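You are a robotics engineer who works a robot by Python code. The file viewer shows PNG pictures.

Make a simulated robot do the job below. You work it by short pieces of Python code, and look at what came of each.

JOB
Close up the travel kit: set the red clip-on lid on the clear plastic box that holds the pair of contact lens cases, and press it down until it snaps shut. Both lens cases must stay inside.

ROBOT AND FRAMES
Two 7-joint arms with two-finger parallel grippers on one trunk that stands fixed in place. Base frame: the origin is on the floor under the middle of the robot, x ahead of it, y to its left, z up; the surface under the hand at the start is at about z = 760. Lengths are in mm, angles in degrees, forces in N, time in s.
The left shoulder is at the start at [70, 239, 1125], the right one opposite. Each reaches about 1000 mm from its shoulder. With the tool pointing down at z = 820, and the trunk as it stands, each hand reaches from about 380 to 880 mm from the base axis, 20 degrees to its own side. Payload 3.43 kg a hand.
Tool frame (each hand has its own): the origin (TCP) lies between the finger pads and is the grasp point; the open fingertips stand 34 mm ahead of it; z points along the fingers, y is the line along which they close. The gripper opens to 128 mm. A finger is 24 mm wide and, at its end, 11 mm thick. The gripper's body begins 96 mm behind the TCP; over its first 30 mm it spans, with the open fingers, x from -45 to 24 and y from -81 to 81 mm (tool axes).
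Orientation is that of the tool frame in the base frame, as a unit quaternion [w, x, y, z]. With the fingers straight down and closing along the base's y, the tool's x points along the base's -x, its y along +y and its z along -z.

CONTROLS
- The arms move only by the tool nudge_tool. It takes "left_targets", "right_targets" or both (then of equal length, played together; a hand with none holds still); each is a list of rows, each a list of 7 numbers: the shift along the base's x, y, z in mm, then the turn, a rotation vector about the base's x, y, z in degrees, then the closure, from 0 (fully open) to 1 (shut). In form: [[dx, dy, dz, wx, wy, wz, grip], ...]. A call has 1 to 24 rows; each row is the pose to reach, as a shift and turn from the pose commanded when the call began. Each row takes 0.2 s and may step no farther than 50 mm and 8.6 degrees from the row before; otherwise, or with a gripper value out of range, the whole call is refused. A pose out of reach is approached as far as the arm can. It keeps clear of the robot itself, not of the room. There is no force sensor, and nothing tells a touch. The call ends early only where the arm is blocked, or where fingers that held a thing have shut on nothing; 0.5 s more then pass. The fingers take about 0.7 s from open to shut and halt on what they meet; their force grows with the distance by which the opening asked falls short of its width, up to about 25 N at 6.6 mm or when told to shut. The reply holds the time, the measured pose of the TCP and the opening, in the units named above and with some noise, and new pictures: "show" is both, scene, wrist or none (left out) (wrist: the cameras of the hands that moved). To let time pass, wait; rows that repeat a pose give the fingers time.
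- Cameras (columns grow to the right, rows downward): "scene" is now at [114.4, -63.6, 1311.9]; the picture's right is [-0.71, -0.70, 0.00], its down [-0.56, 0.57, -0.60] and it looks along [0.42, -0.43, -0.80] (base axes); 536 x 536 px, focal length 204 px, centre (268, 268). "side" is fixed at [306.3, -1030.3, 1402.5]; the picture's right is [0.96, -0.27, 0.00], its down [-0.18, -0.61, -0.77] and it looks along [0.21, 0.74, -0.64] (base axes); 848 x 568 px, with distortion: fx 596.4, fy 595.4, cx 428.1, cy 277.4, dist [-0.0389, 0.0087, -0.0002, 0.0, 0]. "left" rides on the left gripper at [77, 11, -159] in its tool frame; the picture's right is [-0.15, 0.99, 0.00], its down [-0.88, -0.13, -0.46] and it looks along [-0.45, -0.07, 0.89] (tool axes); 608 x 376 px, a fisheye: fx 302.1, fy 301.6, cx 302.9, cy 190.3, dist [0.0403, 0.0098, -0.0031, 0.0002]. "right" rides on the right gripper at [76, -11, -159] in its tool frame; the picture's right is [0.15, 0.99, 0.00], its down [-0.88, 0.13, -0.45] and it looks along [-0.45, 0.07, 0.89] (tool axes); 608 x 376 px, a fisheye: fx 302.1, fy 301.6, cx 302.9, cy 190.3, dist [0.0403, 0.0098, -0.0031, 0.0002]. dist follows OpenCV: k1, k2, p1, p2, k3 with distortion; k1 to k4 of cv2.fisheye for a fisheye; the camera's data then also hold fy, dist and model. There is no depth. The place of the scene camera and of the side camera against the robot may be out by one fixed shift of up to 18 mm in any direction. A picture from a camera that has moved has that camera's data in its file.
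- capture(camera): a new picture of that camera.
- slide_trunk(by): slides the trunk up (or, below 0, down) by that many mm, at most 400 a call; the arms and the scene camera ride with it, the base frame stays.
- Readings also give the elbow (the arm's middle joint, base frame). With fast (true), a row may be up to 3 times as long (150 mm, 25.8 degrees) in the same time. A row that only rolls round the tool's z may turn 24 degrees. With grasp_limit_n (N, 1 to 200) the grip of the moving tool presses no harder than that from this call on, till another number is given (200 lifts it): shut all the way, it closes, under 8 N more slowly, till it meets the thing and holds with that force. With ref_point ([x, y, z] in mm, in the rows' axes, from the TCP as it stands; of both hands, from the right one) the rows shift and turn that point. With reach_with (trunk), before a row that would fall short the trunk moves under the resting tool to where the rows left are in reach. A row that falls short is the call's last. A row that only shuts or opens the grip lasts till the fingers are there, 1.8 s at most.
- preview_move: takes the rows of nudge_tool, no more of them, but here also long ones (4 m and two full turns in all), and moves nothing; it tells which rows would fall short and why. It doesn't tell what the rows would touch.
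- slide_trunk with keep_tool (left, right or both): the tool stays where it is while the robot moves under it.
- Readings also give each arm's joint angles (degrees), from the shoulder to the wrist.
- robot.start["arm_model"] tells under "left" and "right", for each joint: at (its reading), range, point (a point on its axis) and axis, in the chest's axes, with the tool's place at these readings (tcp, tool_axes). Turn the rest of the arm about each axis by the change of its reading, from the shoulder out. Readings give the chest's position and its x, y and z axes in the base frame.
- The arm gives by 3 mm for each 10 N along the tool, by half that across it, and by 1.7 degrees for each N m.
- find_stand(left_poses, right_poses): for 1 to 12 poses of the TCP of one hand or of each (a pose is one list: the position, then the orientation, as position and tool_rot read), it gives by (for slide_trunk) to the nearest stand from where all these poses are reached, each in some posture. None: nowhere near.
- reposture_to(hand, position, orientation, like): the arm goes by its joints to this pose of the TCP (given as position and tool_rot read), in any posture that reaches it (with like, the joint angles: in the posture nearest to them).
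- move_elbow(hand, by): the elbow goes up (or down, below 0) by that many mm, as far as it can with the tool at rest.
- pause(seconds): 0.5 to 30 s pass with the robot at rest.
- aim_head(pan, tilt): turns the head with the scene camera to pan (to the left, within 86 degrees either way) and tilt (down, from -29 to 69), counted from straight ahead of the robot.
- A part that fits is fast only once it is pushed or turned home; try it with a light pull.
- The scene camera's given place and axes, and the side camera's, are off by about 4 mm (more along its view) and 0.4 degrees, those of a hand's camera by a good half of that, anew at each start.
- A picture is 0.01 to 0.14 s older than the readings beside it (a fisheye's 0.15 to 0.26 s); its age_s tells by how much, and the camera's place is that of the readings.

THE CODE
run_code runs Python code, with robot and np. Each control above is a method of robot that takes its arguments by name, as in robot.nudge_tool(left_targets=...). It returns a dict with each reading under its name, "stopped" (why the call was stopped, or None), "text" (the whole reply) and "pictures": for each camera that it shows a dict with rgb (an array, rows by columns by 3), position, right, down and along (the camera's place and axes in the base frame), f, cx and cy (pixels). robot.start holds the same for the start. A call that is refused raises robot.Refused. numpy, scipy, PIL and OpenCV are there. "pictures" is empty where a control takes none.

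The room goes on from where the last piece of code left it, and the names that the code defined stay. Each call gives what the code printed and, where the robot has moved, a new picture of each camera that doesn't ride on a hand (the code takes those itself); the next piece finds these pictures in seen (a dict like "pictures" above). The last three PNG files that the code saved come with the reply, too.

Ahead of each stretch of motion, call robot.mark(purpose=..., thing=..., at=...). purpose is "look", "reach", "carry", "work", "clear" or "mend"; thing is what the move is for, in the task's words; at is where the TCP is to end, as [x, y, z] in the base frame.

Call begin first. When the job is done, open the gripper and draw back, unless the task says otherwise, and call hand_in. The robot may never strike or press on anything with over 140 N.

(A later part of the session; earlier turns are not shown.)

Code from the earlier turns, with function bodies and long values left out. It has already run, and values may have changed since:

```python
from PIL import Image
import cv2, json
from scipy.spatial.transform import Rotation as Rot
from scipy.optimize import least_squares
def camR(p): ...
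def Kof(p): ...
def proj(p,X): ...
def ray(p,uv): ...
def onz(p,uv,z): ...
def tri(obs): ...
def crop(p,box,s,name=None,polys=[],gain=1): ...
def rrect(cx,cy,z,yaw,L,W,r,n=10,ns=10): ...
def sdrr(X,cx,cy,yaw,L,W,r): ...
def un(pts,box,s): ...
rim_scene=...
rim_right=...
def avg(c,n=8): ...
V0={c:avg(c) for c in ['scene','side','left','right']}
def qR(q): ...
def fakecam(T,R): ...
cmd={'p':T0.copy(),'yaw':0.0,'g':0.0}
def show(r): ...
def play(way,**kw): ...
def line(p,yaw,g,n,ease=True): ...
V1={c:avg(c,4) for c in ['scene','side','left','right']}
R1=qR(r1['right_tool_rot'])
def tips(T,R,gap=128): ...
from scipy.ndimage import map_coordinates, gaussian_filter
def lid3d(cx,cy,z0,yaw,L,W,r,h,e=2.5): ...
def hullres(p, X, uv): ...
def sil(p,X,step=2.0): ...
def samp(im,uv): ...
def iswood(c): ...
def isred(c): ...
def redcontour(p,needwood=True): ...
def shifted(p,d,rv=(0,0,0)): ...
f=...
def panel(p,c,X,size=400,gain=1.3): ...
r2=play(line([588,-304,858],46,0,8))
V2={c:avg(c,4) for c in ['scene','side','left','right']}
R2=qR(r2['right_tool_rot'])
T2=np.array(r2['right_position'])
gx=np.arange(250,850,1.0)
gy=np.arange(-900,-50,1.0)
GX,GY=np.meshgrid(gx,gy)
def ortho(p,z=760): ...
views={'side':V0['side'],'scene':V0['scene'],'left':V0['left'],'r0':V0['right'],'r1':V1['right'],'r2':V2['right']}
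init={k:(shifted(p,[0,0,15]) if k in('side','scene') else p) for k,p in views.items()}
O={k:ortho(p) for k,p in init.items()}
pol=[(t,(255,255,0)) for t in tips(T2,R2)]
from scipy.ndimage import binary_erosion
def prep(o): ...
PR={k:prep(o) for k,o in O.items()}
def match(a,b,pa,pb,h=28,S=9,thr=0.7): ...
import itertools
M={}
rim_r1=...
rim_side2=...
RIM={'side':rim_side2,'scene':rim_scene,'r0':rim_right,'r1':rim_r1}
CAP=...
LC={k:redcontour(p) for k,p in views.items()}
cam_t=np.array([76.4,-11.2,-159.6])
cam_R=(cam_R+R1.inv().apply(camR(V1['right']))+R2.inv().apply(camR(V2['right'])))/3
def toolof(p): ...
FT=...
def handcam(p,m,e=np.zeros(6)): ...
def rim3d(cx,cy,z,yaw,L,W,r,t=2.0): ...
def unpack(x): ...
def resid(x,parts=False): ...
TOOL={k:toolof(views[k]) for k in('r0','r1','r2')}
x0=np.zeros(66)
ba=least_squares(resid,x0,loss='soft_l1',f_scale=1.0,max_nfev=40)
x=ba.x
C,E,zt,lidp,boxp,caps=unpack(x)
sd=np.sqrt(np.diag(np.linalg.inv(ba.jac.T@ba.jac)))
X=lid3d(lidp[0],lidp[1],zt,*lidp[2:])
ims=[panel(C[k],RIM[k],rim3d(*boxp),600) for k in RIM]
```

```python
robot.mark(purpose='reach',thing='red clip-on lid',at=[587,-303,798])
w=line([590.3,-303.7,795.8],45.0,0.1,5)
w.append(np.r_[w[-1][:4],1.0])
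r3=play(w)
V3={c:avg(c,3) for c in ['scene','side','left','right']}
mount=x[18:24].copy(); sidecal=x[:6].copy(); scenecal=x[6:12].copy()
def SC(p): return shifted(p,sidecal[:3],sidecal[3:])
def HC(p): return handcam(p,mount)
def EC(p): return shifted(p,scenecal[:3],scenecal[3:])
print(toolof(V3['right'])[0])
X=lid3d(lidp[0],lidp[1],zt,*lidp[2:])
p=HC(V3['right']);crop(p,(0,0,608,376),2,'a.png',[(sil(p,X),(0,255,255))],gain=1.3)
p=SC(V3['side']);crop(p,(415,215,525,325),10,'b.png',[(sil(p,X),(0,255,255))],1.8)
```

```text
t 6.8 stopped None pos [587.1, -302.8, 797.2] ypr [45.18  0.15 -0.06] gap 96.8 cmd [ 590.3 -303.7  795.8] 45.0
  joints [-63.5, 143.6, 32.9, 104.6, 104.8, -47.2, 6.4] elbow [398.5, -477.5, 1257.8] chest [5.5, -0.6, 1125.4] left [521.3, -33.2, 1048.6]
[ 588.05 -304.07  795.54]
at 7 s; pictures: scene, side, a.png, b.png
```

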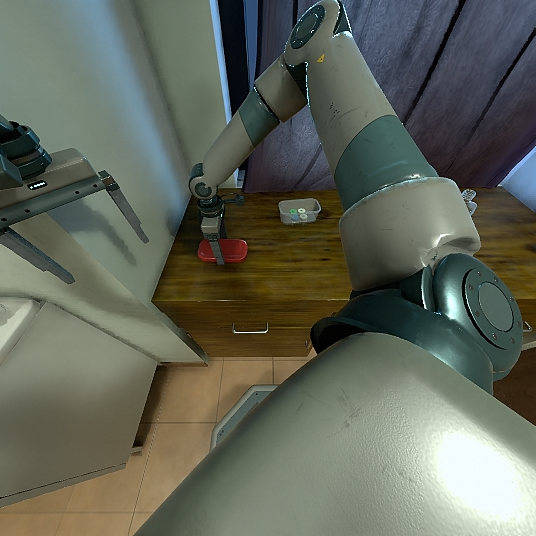

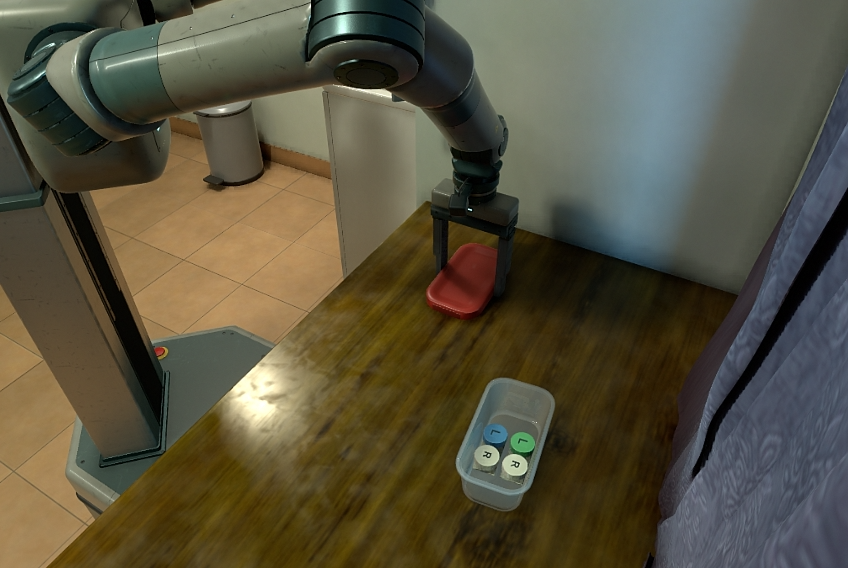

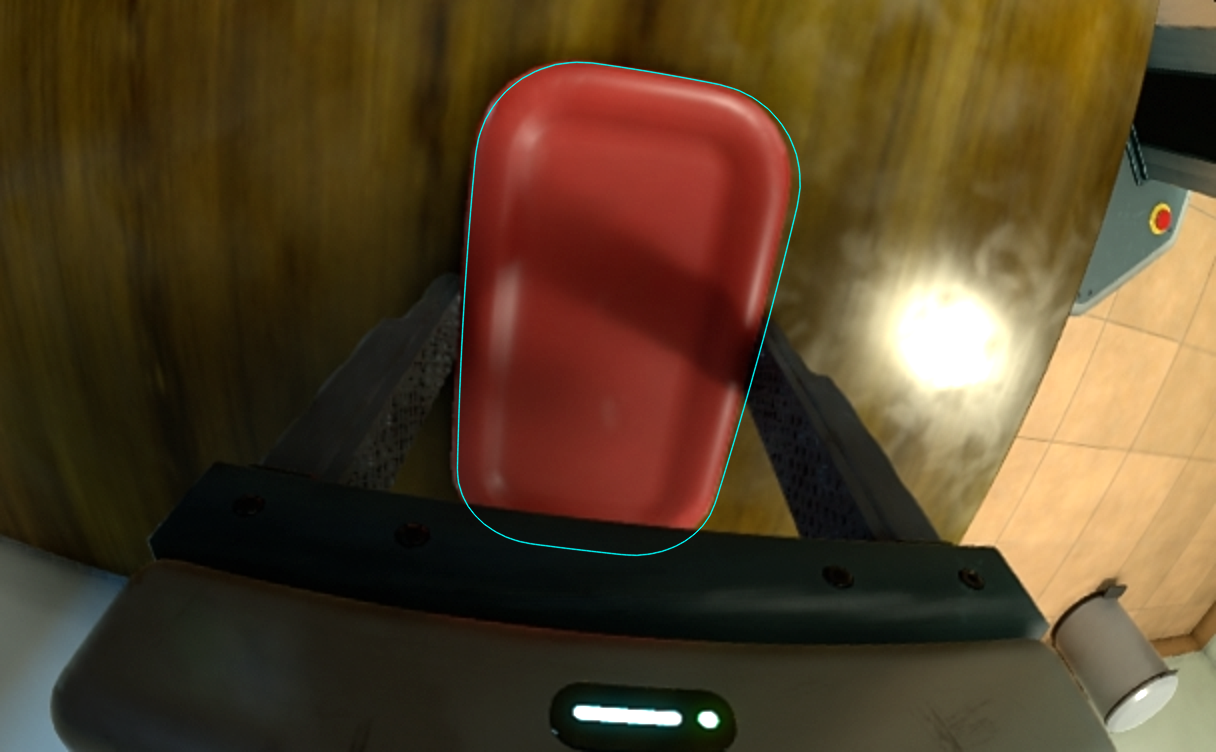

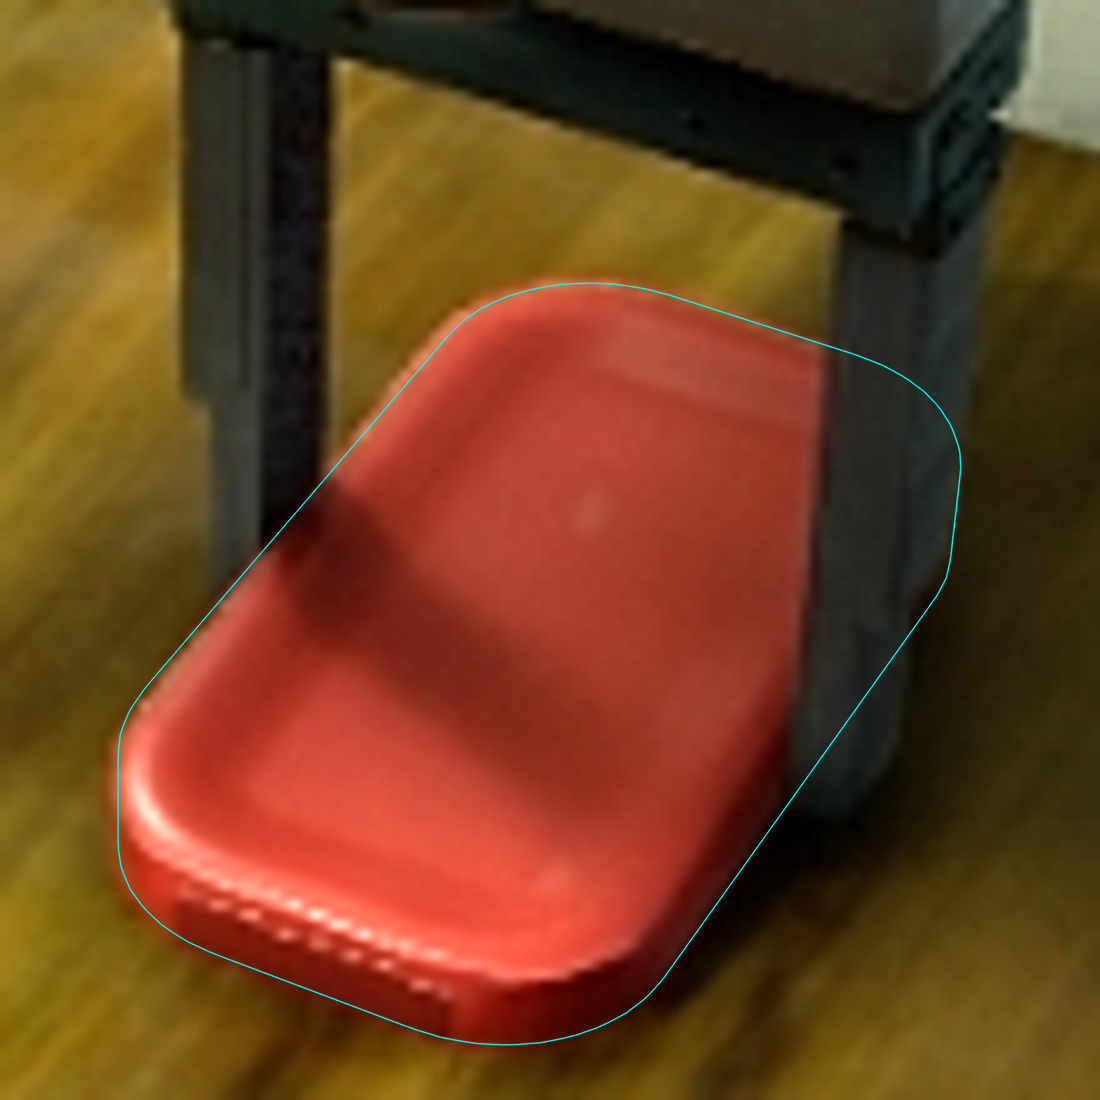

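```python
robot.mark(purpose='carry',thing='red clip-on lid',at=[518,-640,845])
a=np.r_[cmd['p'],cmd['yaw']]; b=np.array([520.1,-641.1,863.5,52.2])
c1=a+[0,0,150,0]; c2=b+[0,0,65,0]
n=14; s=np.arange(1,n+1)/n; s=0.45*s+0.55*(3*s**2-2*s**3)
w=[np.r_[(1-t)**3*a+3*(1-t)**2*t*c1+3*(1-t)*t*t*c2+t**3*b,1.0] for t in s]
print(np.array(w))
r4=play(w)
V4={c:avg(c,3) for c in ['scene','side','left','right']}
T4=np.array(r4['right_position']);print(toolof(V4['right'])[0])
X=lid3d(T4[0],T4[1],T4[2]-37.1,52.2,*lidp[3:])
p=HC(V4['right']);crop(p,(0,0,608,376),2,'a.png',[(sil(p,X),(0,255,255))],gain=1.3)
p=SC(V4['side']);crop(p,(440,350,580,520),7,'b.png',[(sil(p,X),(0,255,255)),(sil(p,rim3d(*boxp)),(255,255,0))],1.6)
p=EC(V4['scene']);crop(p,(265,180,335,235),14,'c.png',[(sil(p,X),(0,255,255)),(sil(p,rim3d(*boxp)),(255,255,0))],1.3)
```

```text
[[ 589.97 -305.29  813.07   45.03    1.  ]
 [ 588.53 -312.21  834.03   45.18    1.  ]
 [ 585.41 -327.22  855.85   45.5     1.  ]
 [ 580.29 -351.79  875.99   46.03    1.  ]
 [ 573.24 -385.71  892.5    46.75    1.  ]
 [ 564.64 -427.01  904.11   47.63    1.  ]
 [ 555.2  -472.4   910.27   48.6     1.  ]
 [ 545.76 -517.79  911.14   49.57    1.  ]
 [ 537.16 -559.09  907.4    50.45    1.  ]
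 [ 530.11 -593.01  900.15   51.17    1.  ]
 [ 524.99 -617.58  890.74   51.7     1.  ]
 [ 521.87 -632.59  880.59   52.02    1.  ]
 [ 520.43 -639.51  871.09   52.17    1.  ]
 [ 520.1  -641.1   863.5    52.2     1.  ]]
t 10.2 stopped None pos [517.6, -640.9, 864.7] ypr [51.95  0.26  0.25] gap 96.8 cmd [ 520.1 -641.1  863.5] 52.2
  joints [-42.6, 109.2, 22.2, 88.5, 105.4, -69.1, -45.8] elbow [193.9, -637.5, 1217.1] chest [3.9, -2.2, 1124.0] left [521.3, -33.4, 1048.6]
[ 516.9  -640.6   863.68]
at 10 s; pictures: scene, side, a.png, b.png, c.png
```

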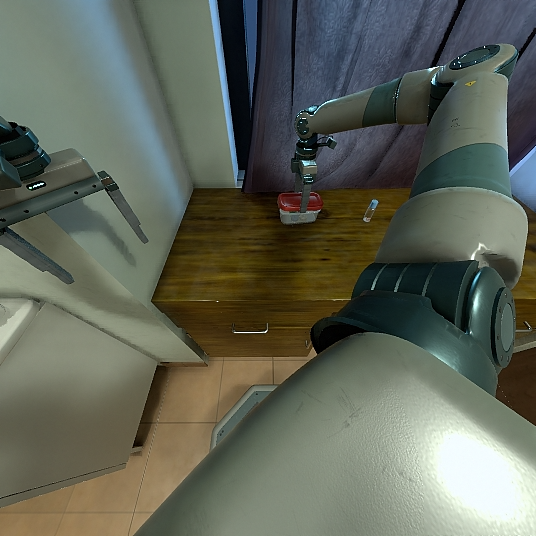

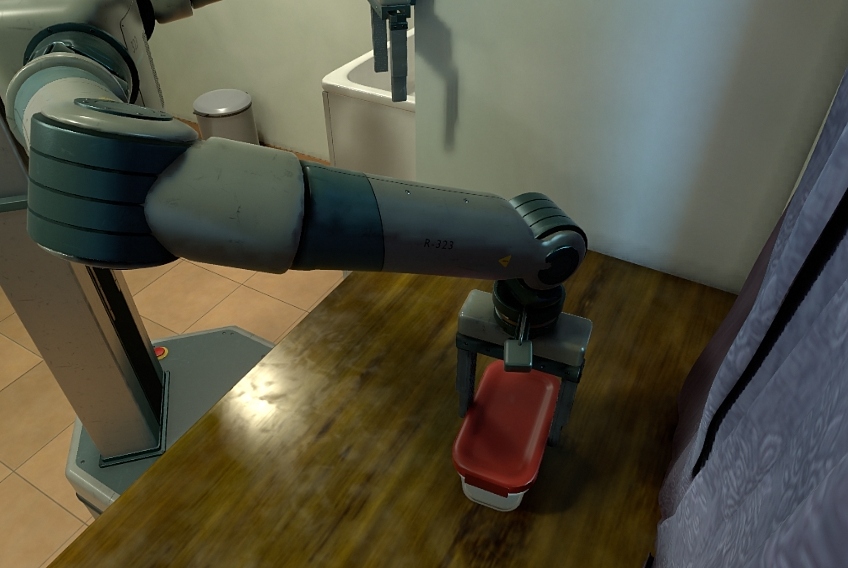

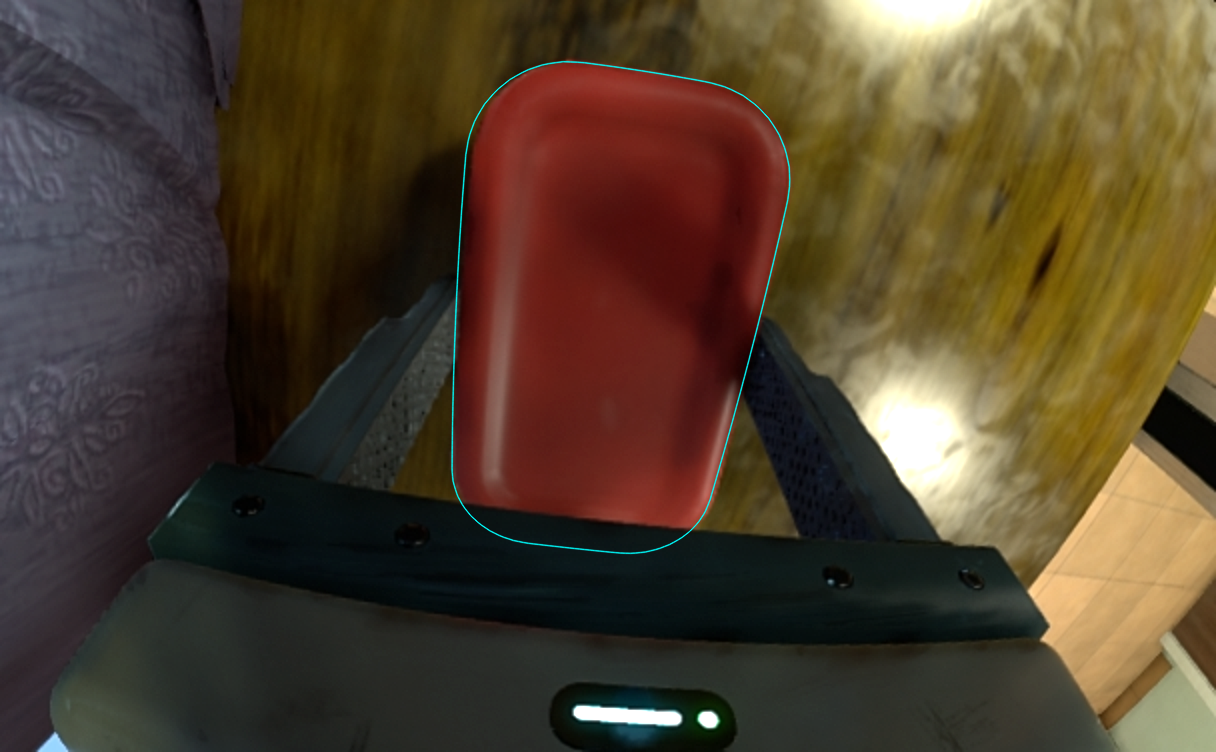

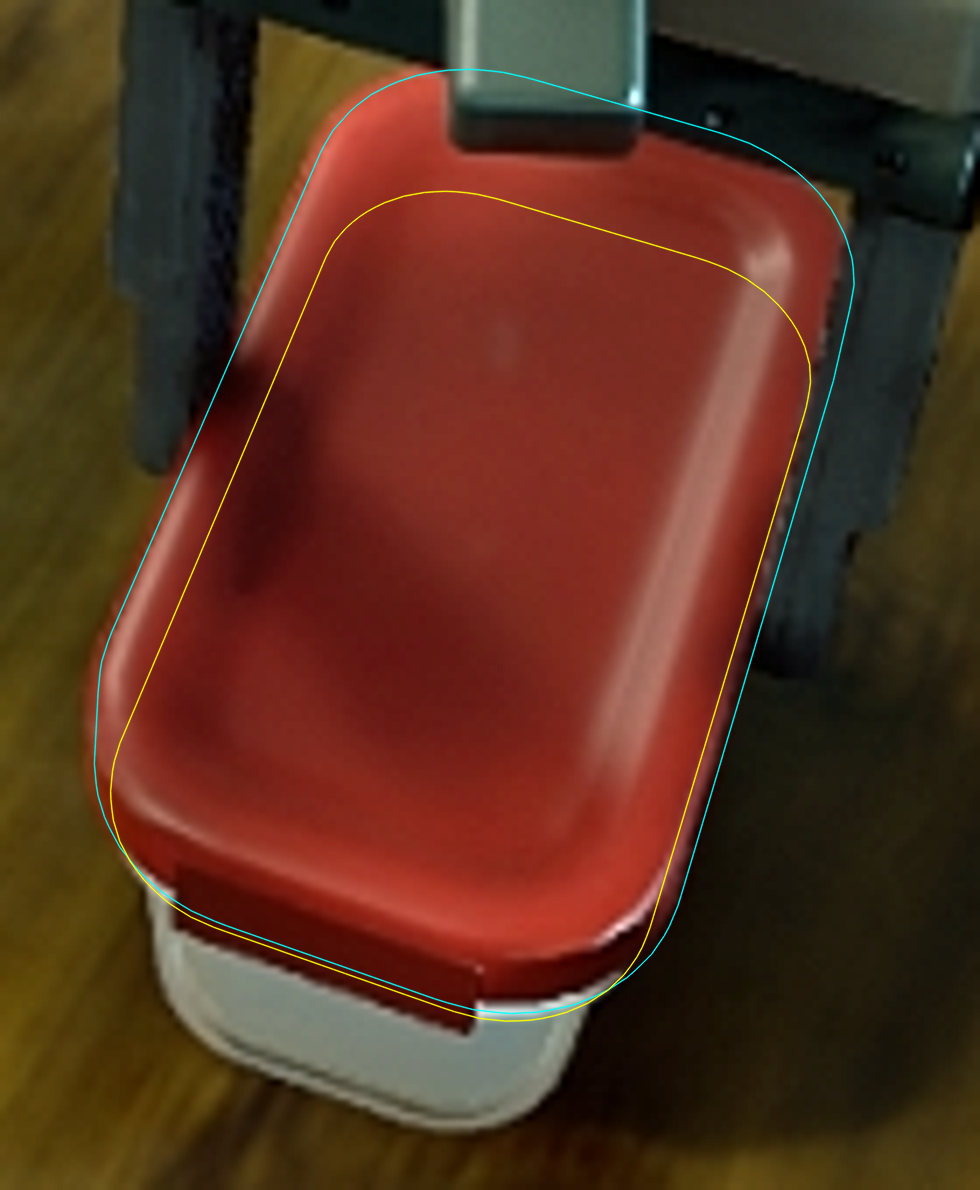

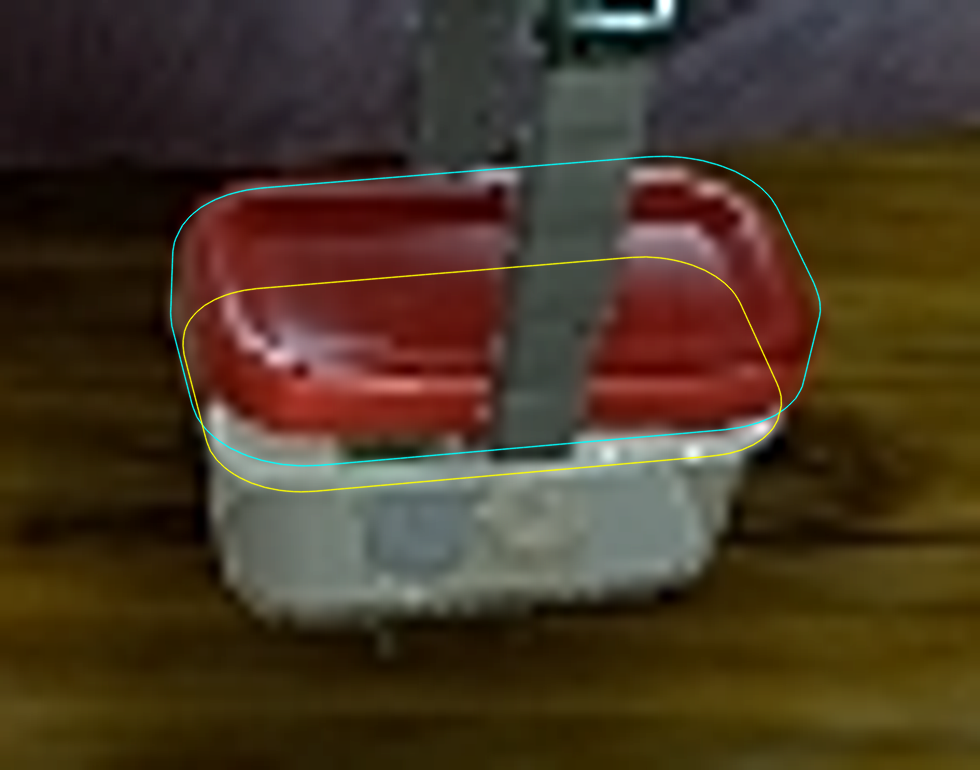

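```python
crop(V4['side'],(445,352,575,515),8,'b.png',[],2.0)
crop(V4['scene'],(265,180,335,235),16,'c.png',[],1.5)
crop(V4['left'],(0,120,70,225),11,'a.png',[],1.5)
print(V4['scene']['position'],V0['scene']['position'],camR(V4['scene']).round(4).tolist(),camR(V0['scene']).round(4).tolist())
# hand pose from the wood grain
O={k:ortho(p) for k,p in C.items()};PR={k:prep(o) for k,o in O.items()}
def handfix(pic):
    p4=HC(pic); pr=prep(ortho(p4)); MM={}
    for k in C:
        o=match(PR[k],pr,C[k],p4,thr=0.65)
        if len(o)>2: MM[k]=[np.array([x[i] for x in o]) for i in range(4)]; print(k,len(o),np.median(MM[k][3],0))
    def rs(e):
        q=handcam(pic,mount,e)
        return np.r_[e[:3]/1.2,e[3:]/0.12,np.concatenate([np.einsum('nij,nj->ni',W,(onz(C[k],ua,zt)-onz(q,ub,zt))[:,:2]).ravel()/0.8 for k,(ua,ub,W,d) in MM.items()])]
    e=least_squares(rs,np.zeros(6),loss='soft_l1').x
    q=handcam(pic,mount,e); print('e',e)
    return q
q4=handfix(V4['right'])
c4=redcontour(V4['right'])
ff=least_squares(lambda v:hullres(q4,lid3d(v[0],v[1],v[2],v[3],*lidp[3:]),c4),[517,-640,827,52],loss='soft_l1',f_scale=0.5);print('lid via hand cam',ff.x,'box',boxp)
q3=handfix(V3['right'])
c3=redcontour(V3['right'])
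ff3=least_squares(lambda v:hullres(q3,lid3d(v[0],v[1],v[2],v[3],*lidp[3:]),c3),[587,-303,760,45],loss='soft_l1',f_scale=0.5);print('lid at pick',ff3.x)
```

```text
[ 115.3  -64.1 1311.2] [ 114.4  -63.6 1311.9] [[-0.7117, -0.7024, 0.0011], [-0.5627, 0.5692, -0.5994], [0.4204, -0.4272, -0.8004]] [[-0.7117, -0.7025, 0.0009], [-0.5624, 0.569, -0.6], [0.421, -0.4275, -0.8]]
side 9 [ 1.03 -1.89]
scene 17 [ 1.67 -2.72]
left 10 [ 1.92 -2.59]
r0 17 [ 1.54 -2.68]
e [0.6  0.17 2.37 0.15 0.02 0.01]
lid via hand cam [ 517.41 -639.93  828.23   51.5 ] box [ 517.61 -640.08  818.93   52.2   162.54   90.11   25.34]
side 32 [ 0.78 -0.45]
scene 31 [ 0.5  -0.42]
left 5 [1.11 0.13]
r0 8 [ 1.06 -0.1 ]
r1 14 [ 1.09 -0.17]
r2 28 [-0.05 -1.31]
e [-0.85  0.53  1.81  0.18  0.14 -0.04]
lid at pick [ 586.67 -303.28  757.57   44.9 ]
at 10 s; pictures: b.png, c.png, a.png
```

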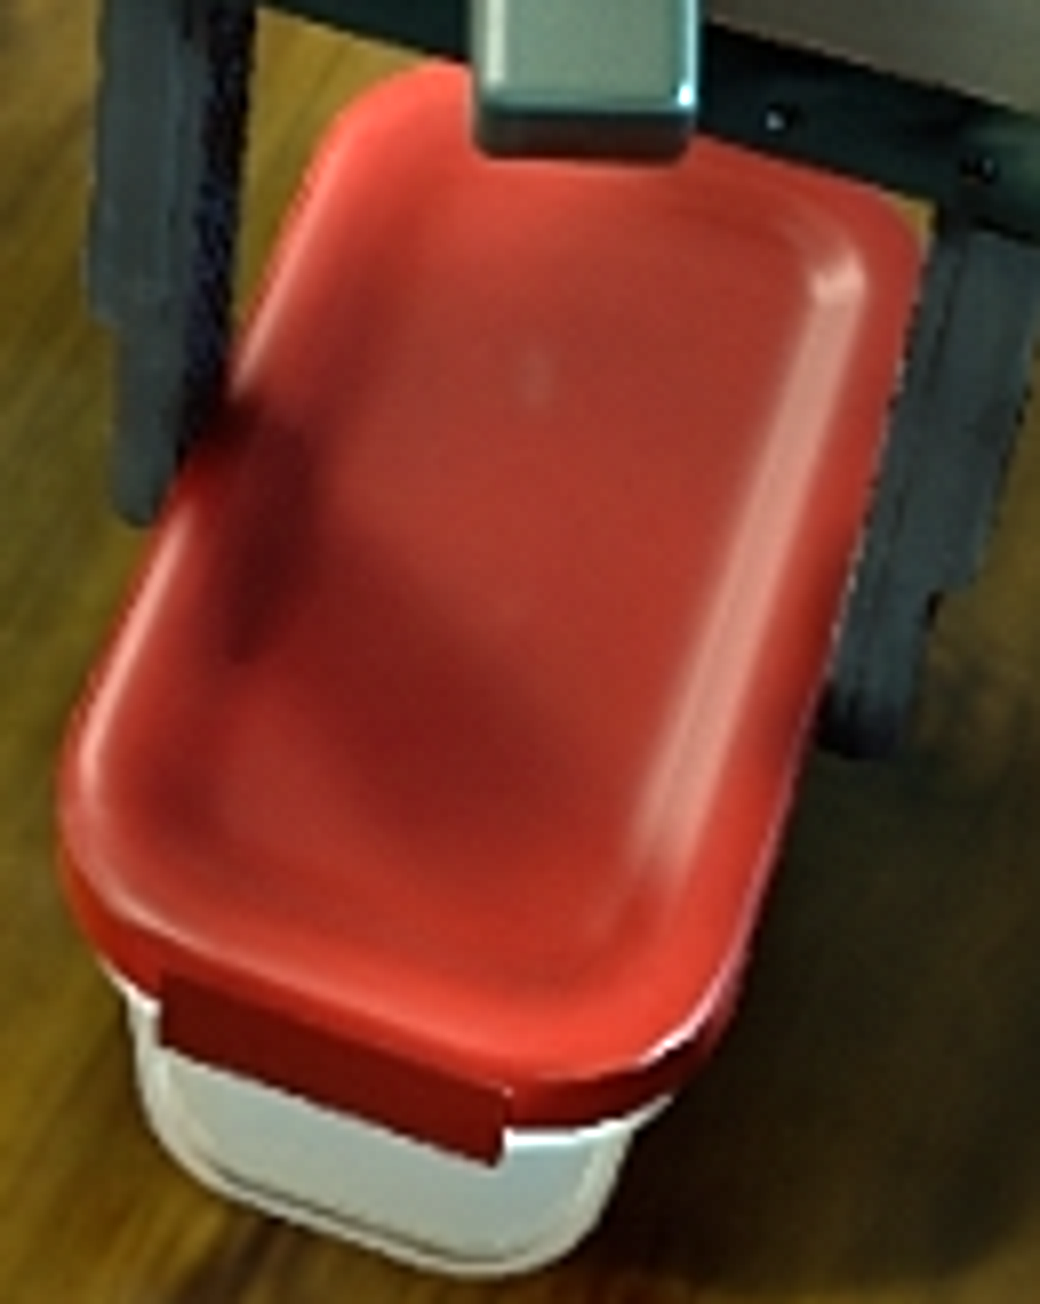

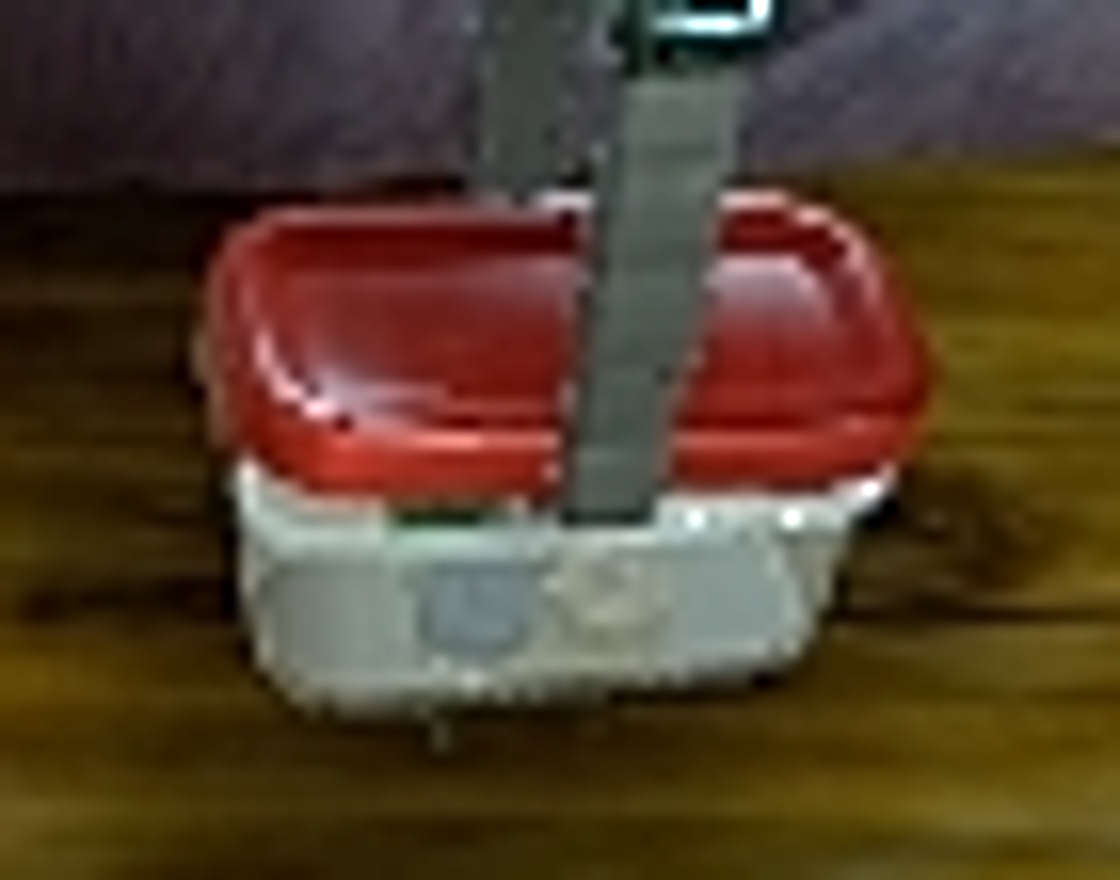

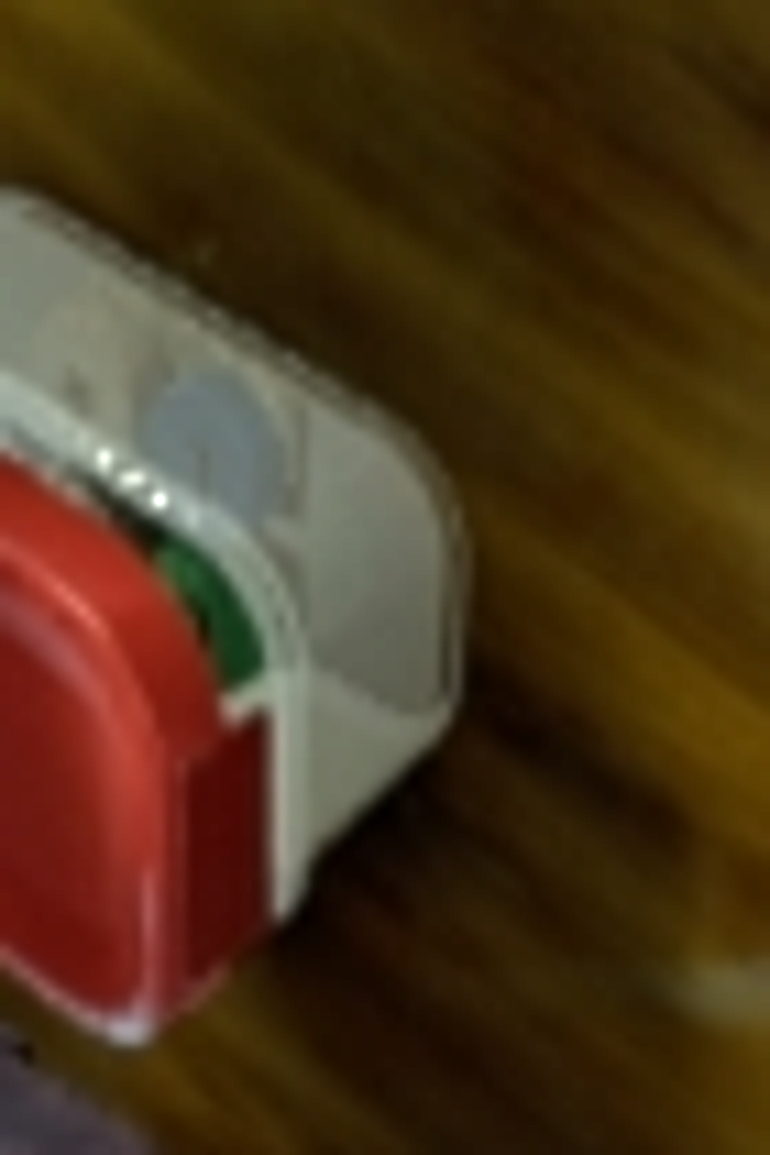

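```python
ls_side=un([(430,57),(370,75),(325,115),(280,240),(238,362),(150,535),(100,645),(68,735),(55,830),(70,910),(110,975),(150,1000),(530,1130),(590,1127),(650,1103),(705,1060),(738,1000),(772,880),(808,745),(920,235),(895,198)],(445,352),8)
ls_left=un([(10,452),(80,505),(150,560),(195,630),(222,700),(10,960),(60,1010),(115,1046)],(0,120),11)
ls_scene=un([(280,207),(400,198),(560,190),(770,187),(850,215),(890,290),(920,440),(860,480),(740,493),(500,500),(350,503),(270,470),(212,270),(235,228)],(265,180),16)
rim_left=un([(60,440),(160,482),(230,520),(285,580),(308,670),(308,780),(305,880)],(0,120),11)
def flap(v,sgn,Lf,Wf,zf):
    c,s=np.cos(np.radians(v[3])),np.sin(np.radians(v[3]))
    return np.array([[v[0]+c*sgn*Lf/2-s*k*Wf/2,v[1]+s*sgn*Lf/2+c*k*Wf/2,zf] for k in (1,-1)])
def rs(v):
    X=lid3d(*v[:8])
    return np.r_[hullres(C['side'],X,ls_side)/0.5,hullres(C['left'],X,ls_left)/0.6,hullres(EC(V4['scene']),X,ls_scene)/0.7,
      (proj(C['side'],flap(v,-1,*v[8:]))-un([(160,1040),(500,1168)],(445,352),8)).ravel()/0.5,
      (proj(C['left'],flap(v,1,*v[8:]))-un([(270,708),(275,920)],(0,120),11)).ravel()/0.7]
g=least_squares(rs,[517,-640,835,52,170,96,29,15,174,52,828],loss='soft_l1');print(g.x,np.std(g.fun),np.sqrt(np.diag(np.linalg.inv(g.jac.T@g.jac))))
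print(hullres(C['left'],rim3d(*boxp),rim_left))
RIM2=dict(RIM,left=rim_left)
for ks in (['side','scene','left'],['side','left','r0','r1'],['side','r1']):
    gb=least_squares(lambda b:np.concatenate([hullres(C[k],rim3d(*b),RIM2[k]) for k in ks]),boxp,loss='soft_l1',f_scale=0.5);print(ks,gb.x)
```

```text
[ 515.3  -642.65  837.     52.64  173.39   96.64   28.38   17.29  174.32
   48.5   828.89] 1.0898859689007065 [0.33 0.45 1.02 0.3  2.38 0.57 2.06 1.7  2.17 0.82 1.51]
[-1.84 -0.35  0.23  0.67  0.05  0.06 -0.07]
['side', 'scene', 'left'] [ 517.71 -640.12  819.09   52.46  162.82   89.97   25.14]
['side', 'left', 'r0', 'r1'] [ 517.64 -640.07  818.94   52.2   162.54   89.98   25.2 ]
['side', 'r1'] [ 517.65 -640.18  819.15   52.25  162.65   89.98   25.35]
at 10 s; pictures: none, as the robot has not moved
```

```python
print(np.round(g.fun,1))
def ov(v): return [(sil_,col) for sil_,col in v]
alt=g.x.copy()
def rs2(u):
    v=np.r_[517.6,-640.1,u]; return rs(v)
g2=least_squares(rs2,g.x[2:],loss='soft_l1');print(g2.x,g2.cost,g.cost);print(np.round(g2.fun,1))
alt=np.r_[517.6,-640.1,g2.x]
for nm,cam,pic,box,s in [('a.png',C['side'],V4['side'],(445,352,575,515),8),('b.png',C['left'],V4['left'],(0,130,60,225),12),('c.png',EC(V4['scene']),V4['scene'],(270,185,330,230),18)]:
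    p=dict(cam,rgb=pic['rgb']);pol=[]
    for v,col in((g.x,(0,255,255)),(alt,(255,255,0))):
        pol+=[(sil(p,lid3d(*v[:8])),col),(flap(v,1,*v[8:]),col),(flap(v,-1,*v[8:]),col)]
    crop(p,box,s,nm,pol,1.7)
```

```text
[ 0.   1.3  1.8 -0.8 -3.   0.2  0.8 -0.4 -0.1 -0.5  1.   0.1  0.5  0.1
 -0.8 -0.4  0.5  0.3 -0.3  0.1 -0.3  0.8  0.1 -0.5 -1.3 -1.4 -1.2  0.5
  1.4 -0.  -0.3 -0.7 -1.8 -2.6 -3.3  0.3  1.9  2.1  0.8  0.1 -0.8 -0.6
 -0.2 -0.4  1.  -0.1 -1.6  0.3 -0.5 -0.2  0.3]
[836.01  52.14 181.19  97.94  32.67  14.58 175.35  48.9  824.59] 36.64501604574185 19.24888950927679
[-0.8  1.9  3.2  0.3 -2.2  0.4  0.8 -0.4  0.2  0.6  1.5 -0.1  0.   0.8
  0.2  0.2 -0.1 -0.7 -1.6 -2.4 -3.   0.2 -0.5 -1.3 -3.2 -4.4  0.4  2.
  2.   0.7  0.6  0.2 -0.8 -1.4 -2.8  0.3  1.5  1.6  0.5 -0.3 -2.  -2.
 -0.1 -0.1  0.1  0.1 -1.8  4.6 -0.   3.7  0.7]
at 10 s; pictures: a.png, b.png, c.png
```

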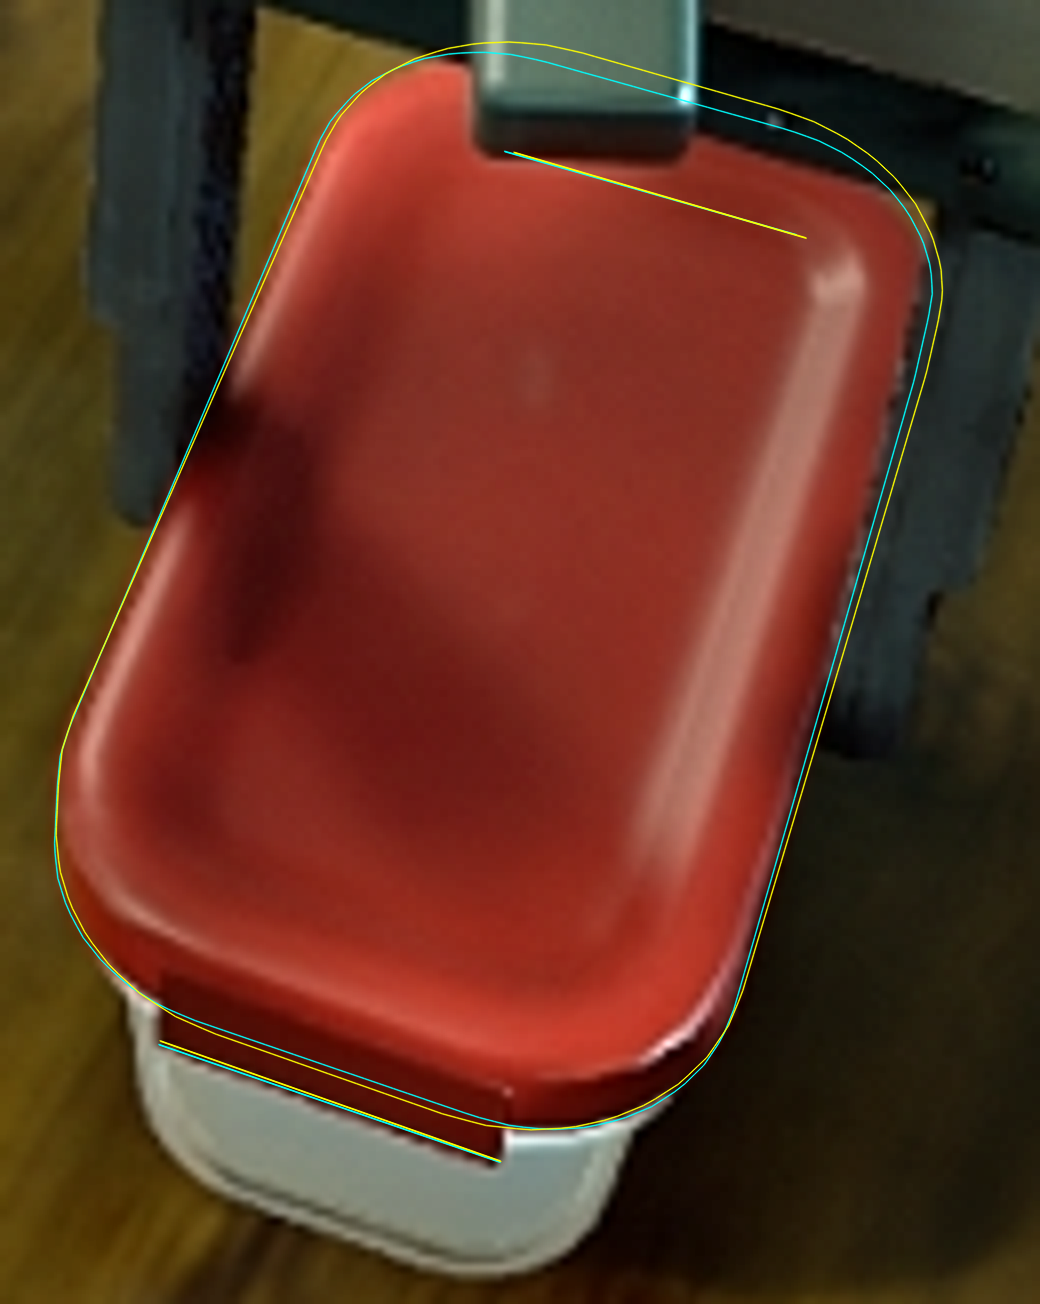

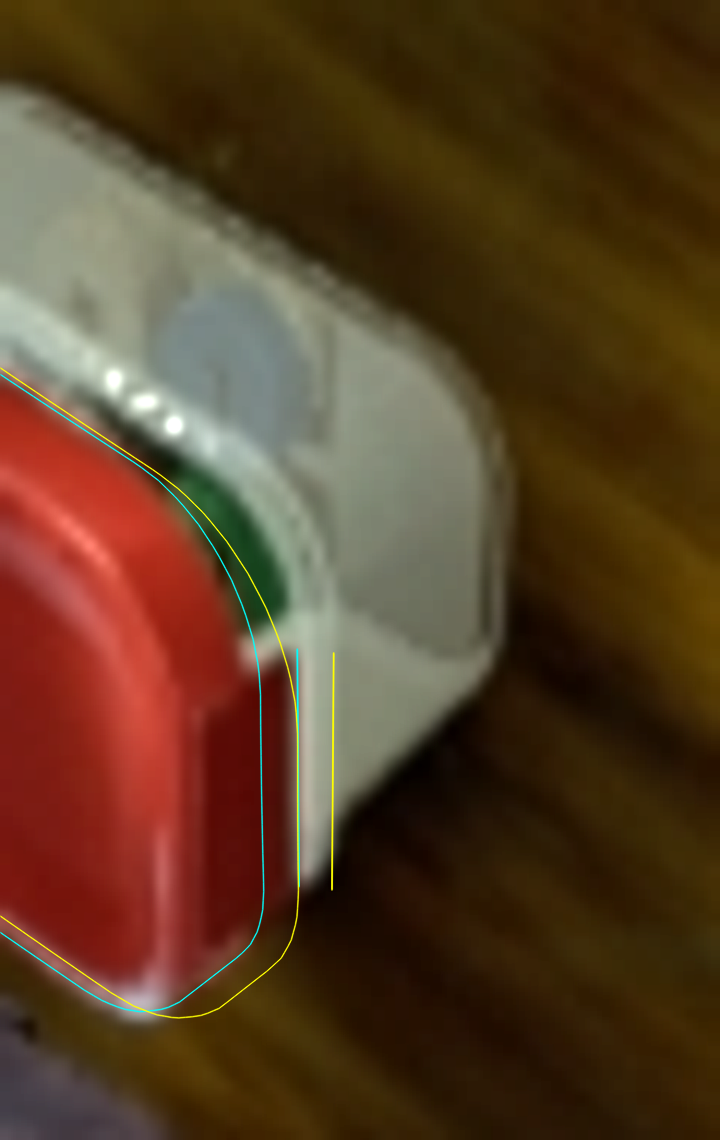

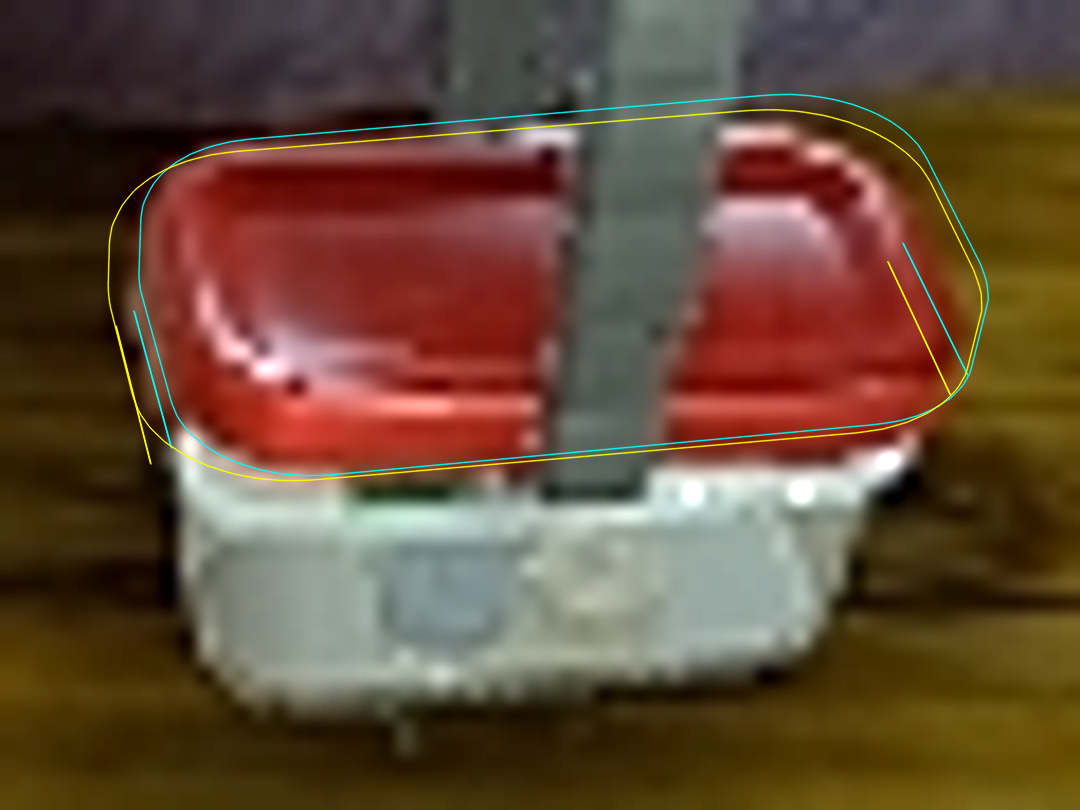

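```python
def tilt(X,v,pr):
    c=np.array([v[0],v[1],v[2]+8]); Rz=Rot.from_euler('z',v[3],degrees=True)
    return c+(Rz*Rot.from_euler('yx',pr,degrees=True)*Rz.inv()).apply(X-c)
def rs(v,usehand=False):
    X=tilt(lid3d(*v[:8]),v,v[11:13])
    o=np.r_[hullres(C['side'],X,ls_side)/0.5,hullres(C['left'],X,ls_left)/0.6,hullres(EC(V4['scene']),X,ls_scene)/0.7,
      (proj(C['side'],tilt(flap(v,-1,*v[8:11]),v,v[11:13]))-un([(160,1040),(500,1168)],(445,352),8)).ravel()/0.5,
      (proj(C['left'],tilt(flap(v,1,*v[8:11]),v,v[11:13]))-un([(270,708),(275,920)],(0,120),11)).ravel()/0.7]
    if usehand: o=np.r_[o,hullres(q4,X,c4)/3]
    return o
for uh in (False,True):
    g=least_squares(rs,[517,-640,835,52,170,96,29,15,174,52,828,0,0],loss='soft_l1',args=(uh,));print(g.x,g.cost,np.sqrt(np.diag(np.linalg.inv(g.jac.T@g.jac))))
box=(215,20,405,275)
A=crop(V3['right'],box,4,None,[],1.5);B=crop(V4['right'],box,4,None,[],1.8)
for im in (A,B):
  for u in c3: cv2.circle(im,tuple(np.round(((u+0.5-box[:2])*4-0.5)*16).astype(int).tolist()),16,(0,255,255),-1,cv2.LINE_AA,4)
Image.fromarray(np.hstack([A,B])).save('a.png')
```

```text
[ 516.04 -641.15  834.02   52.11  168.44   97.51   28.24   17.03  167.93
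   49.42  823.35   -3.54    0.22] 8.786828554093253 [0.32 0.46 1.03 0.31 2.24 0.62 1.9  1.61 2.26 0.83 1.8  0.68 0.73]
[ 516.25 -640.82  833.63   51.84  169.38   97.68   29.88   16.62  166.69
   49.63  822.06   -4.11    0.03] 12.551209227755427 [0.24 0.31 0.71 0.19 1.01 0.52 0.8  1.42 1.91 0.83 1.5  0.35 0.64]
at 10 s; pictures: a.png
```

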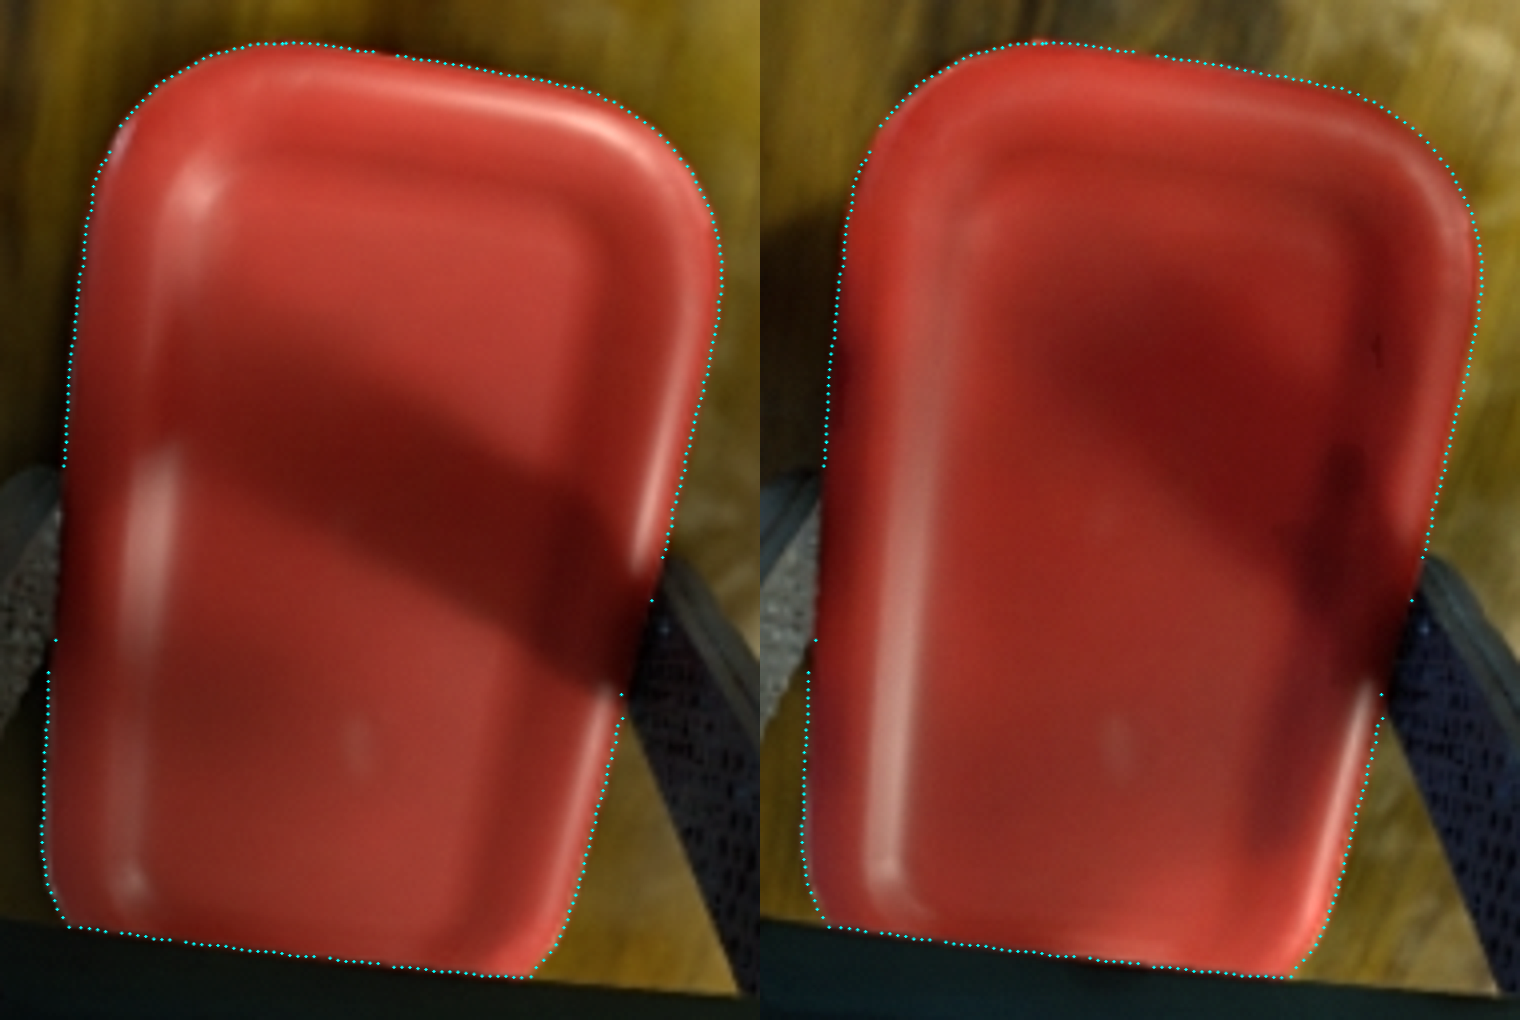

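```python
C3=dict(C,r3=q3);LC3=dict(LC,r3=c3[c3[:,1]<245])
def rs0(v):
    X=tilt(lid3d(*v[:8]),v,v[8:10]); return np.concatenate([hullres(C3[k],X,c)/0.7 for k,c in LC3.items()])
g0=least_squares(rs0,[587,-303,762,45,170,97,29,17,0,0],loss='soft_l1');print(g0.x,g0.cost,np.sqrt(np.diag(np.linalg.inv(g0.jac.T@g0.jac))))
g00=least_squares(lambda v:rs0(np.r_[v,0,0]),[587,-303,762,45,170,97,29,17],loss='soft_l1');print(g00.x,g00.cost)
X=tilt(lid3d(*g0.x[:8]),g0.x,g0.x[8:10])
ims=[panel(C[k],LC[k],X) for k in C]
Image.fromarray(np.vstack([np.hstack(ims[:3]),np.hstack(ims[3:])])).save('a.png')
crop(V4['left'],(0,90,230,230),5,'b.png',[],1.6)
```

```text
[ 586.11 -303.76  764.27   45.    169.72   97.06   30.08   18.19   -3.15
    0.9 ] 146.18021860301485 [0.1  0.1  0.31 0.05 0.32 0.17 0.19 0.52 0.16 0.29]
[ 587.19 -302.72  762.27   45.02  172.93   96.76   30.71   20.03] 313.22983150221694
at 10 s; pictures: a.png, b.png
```

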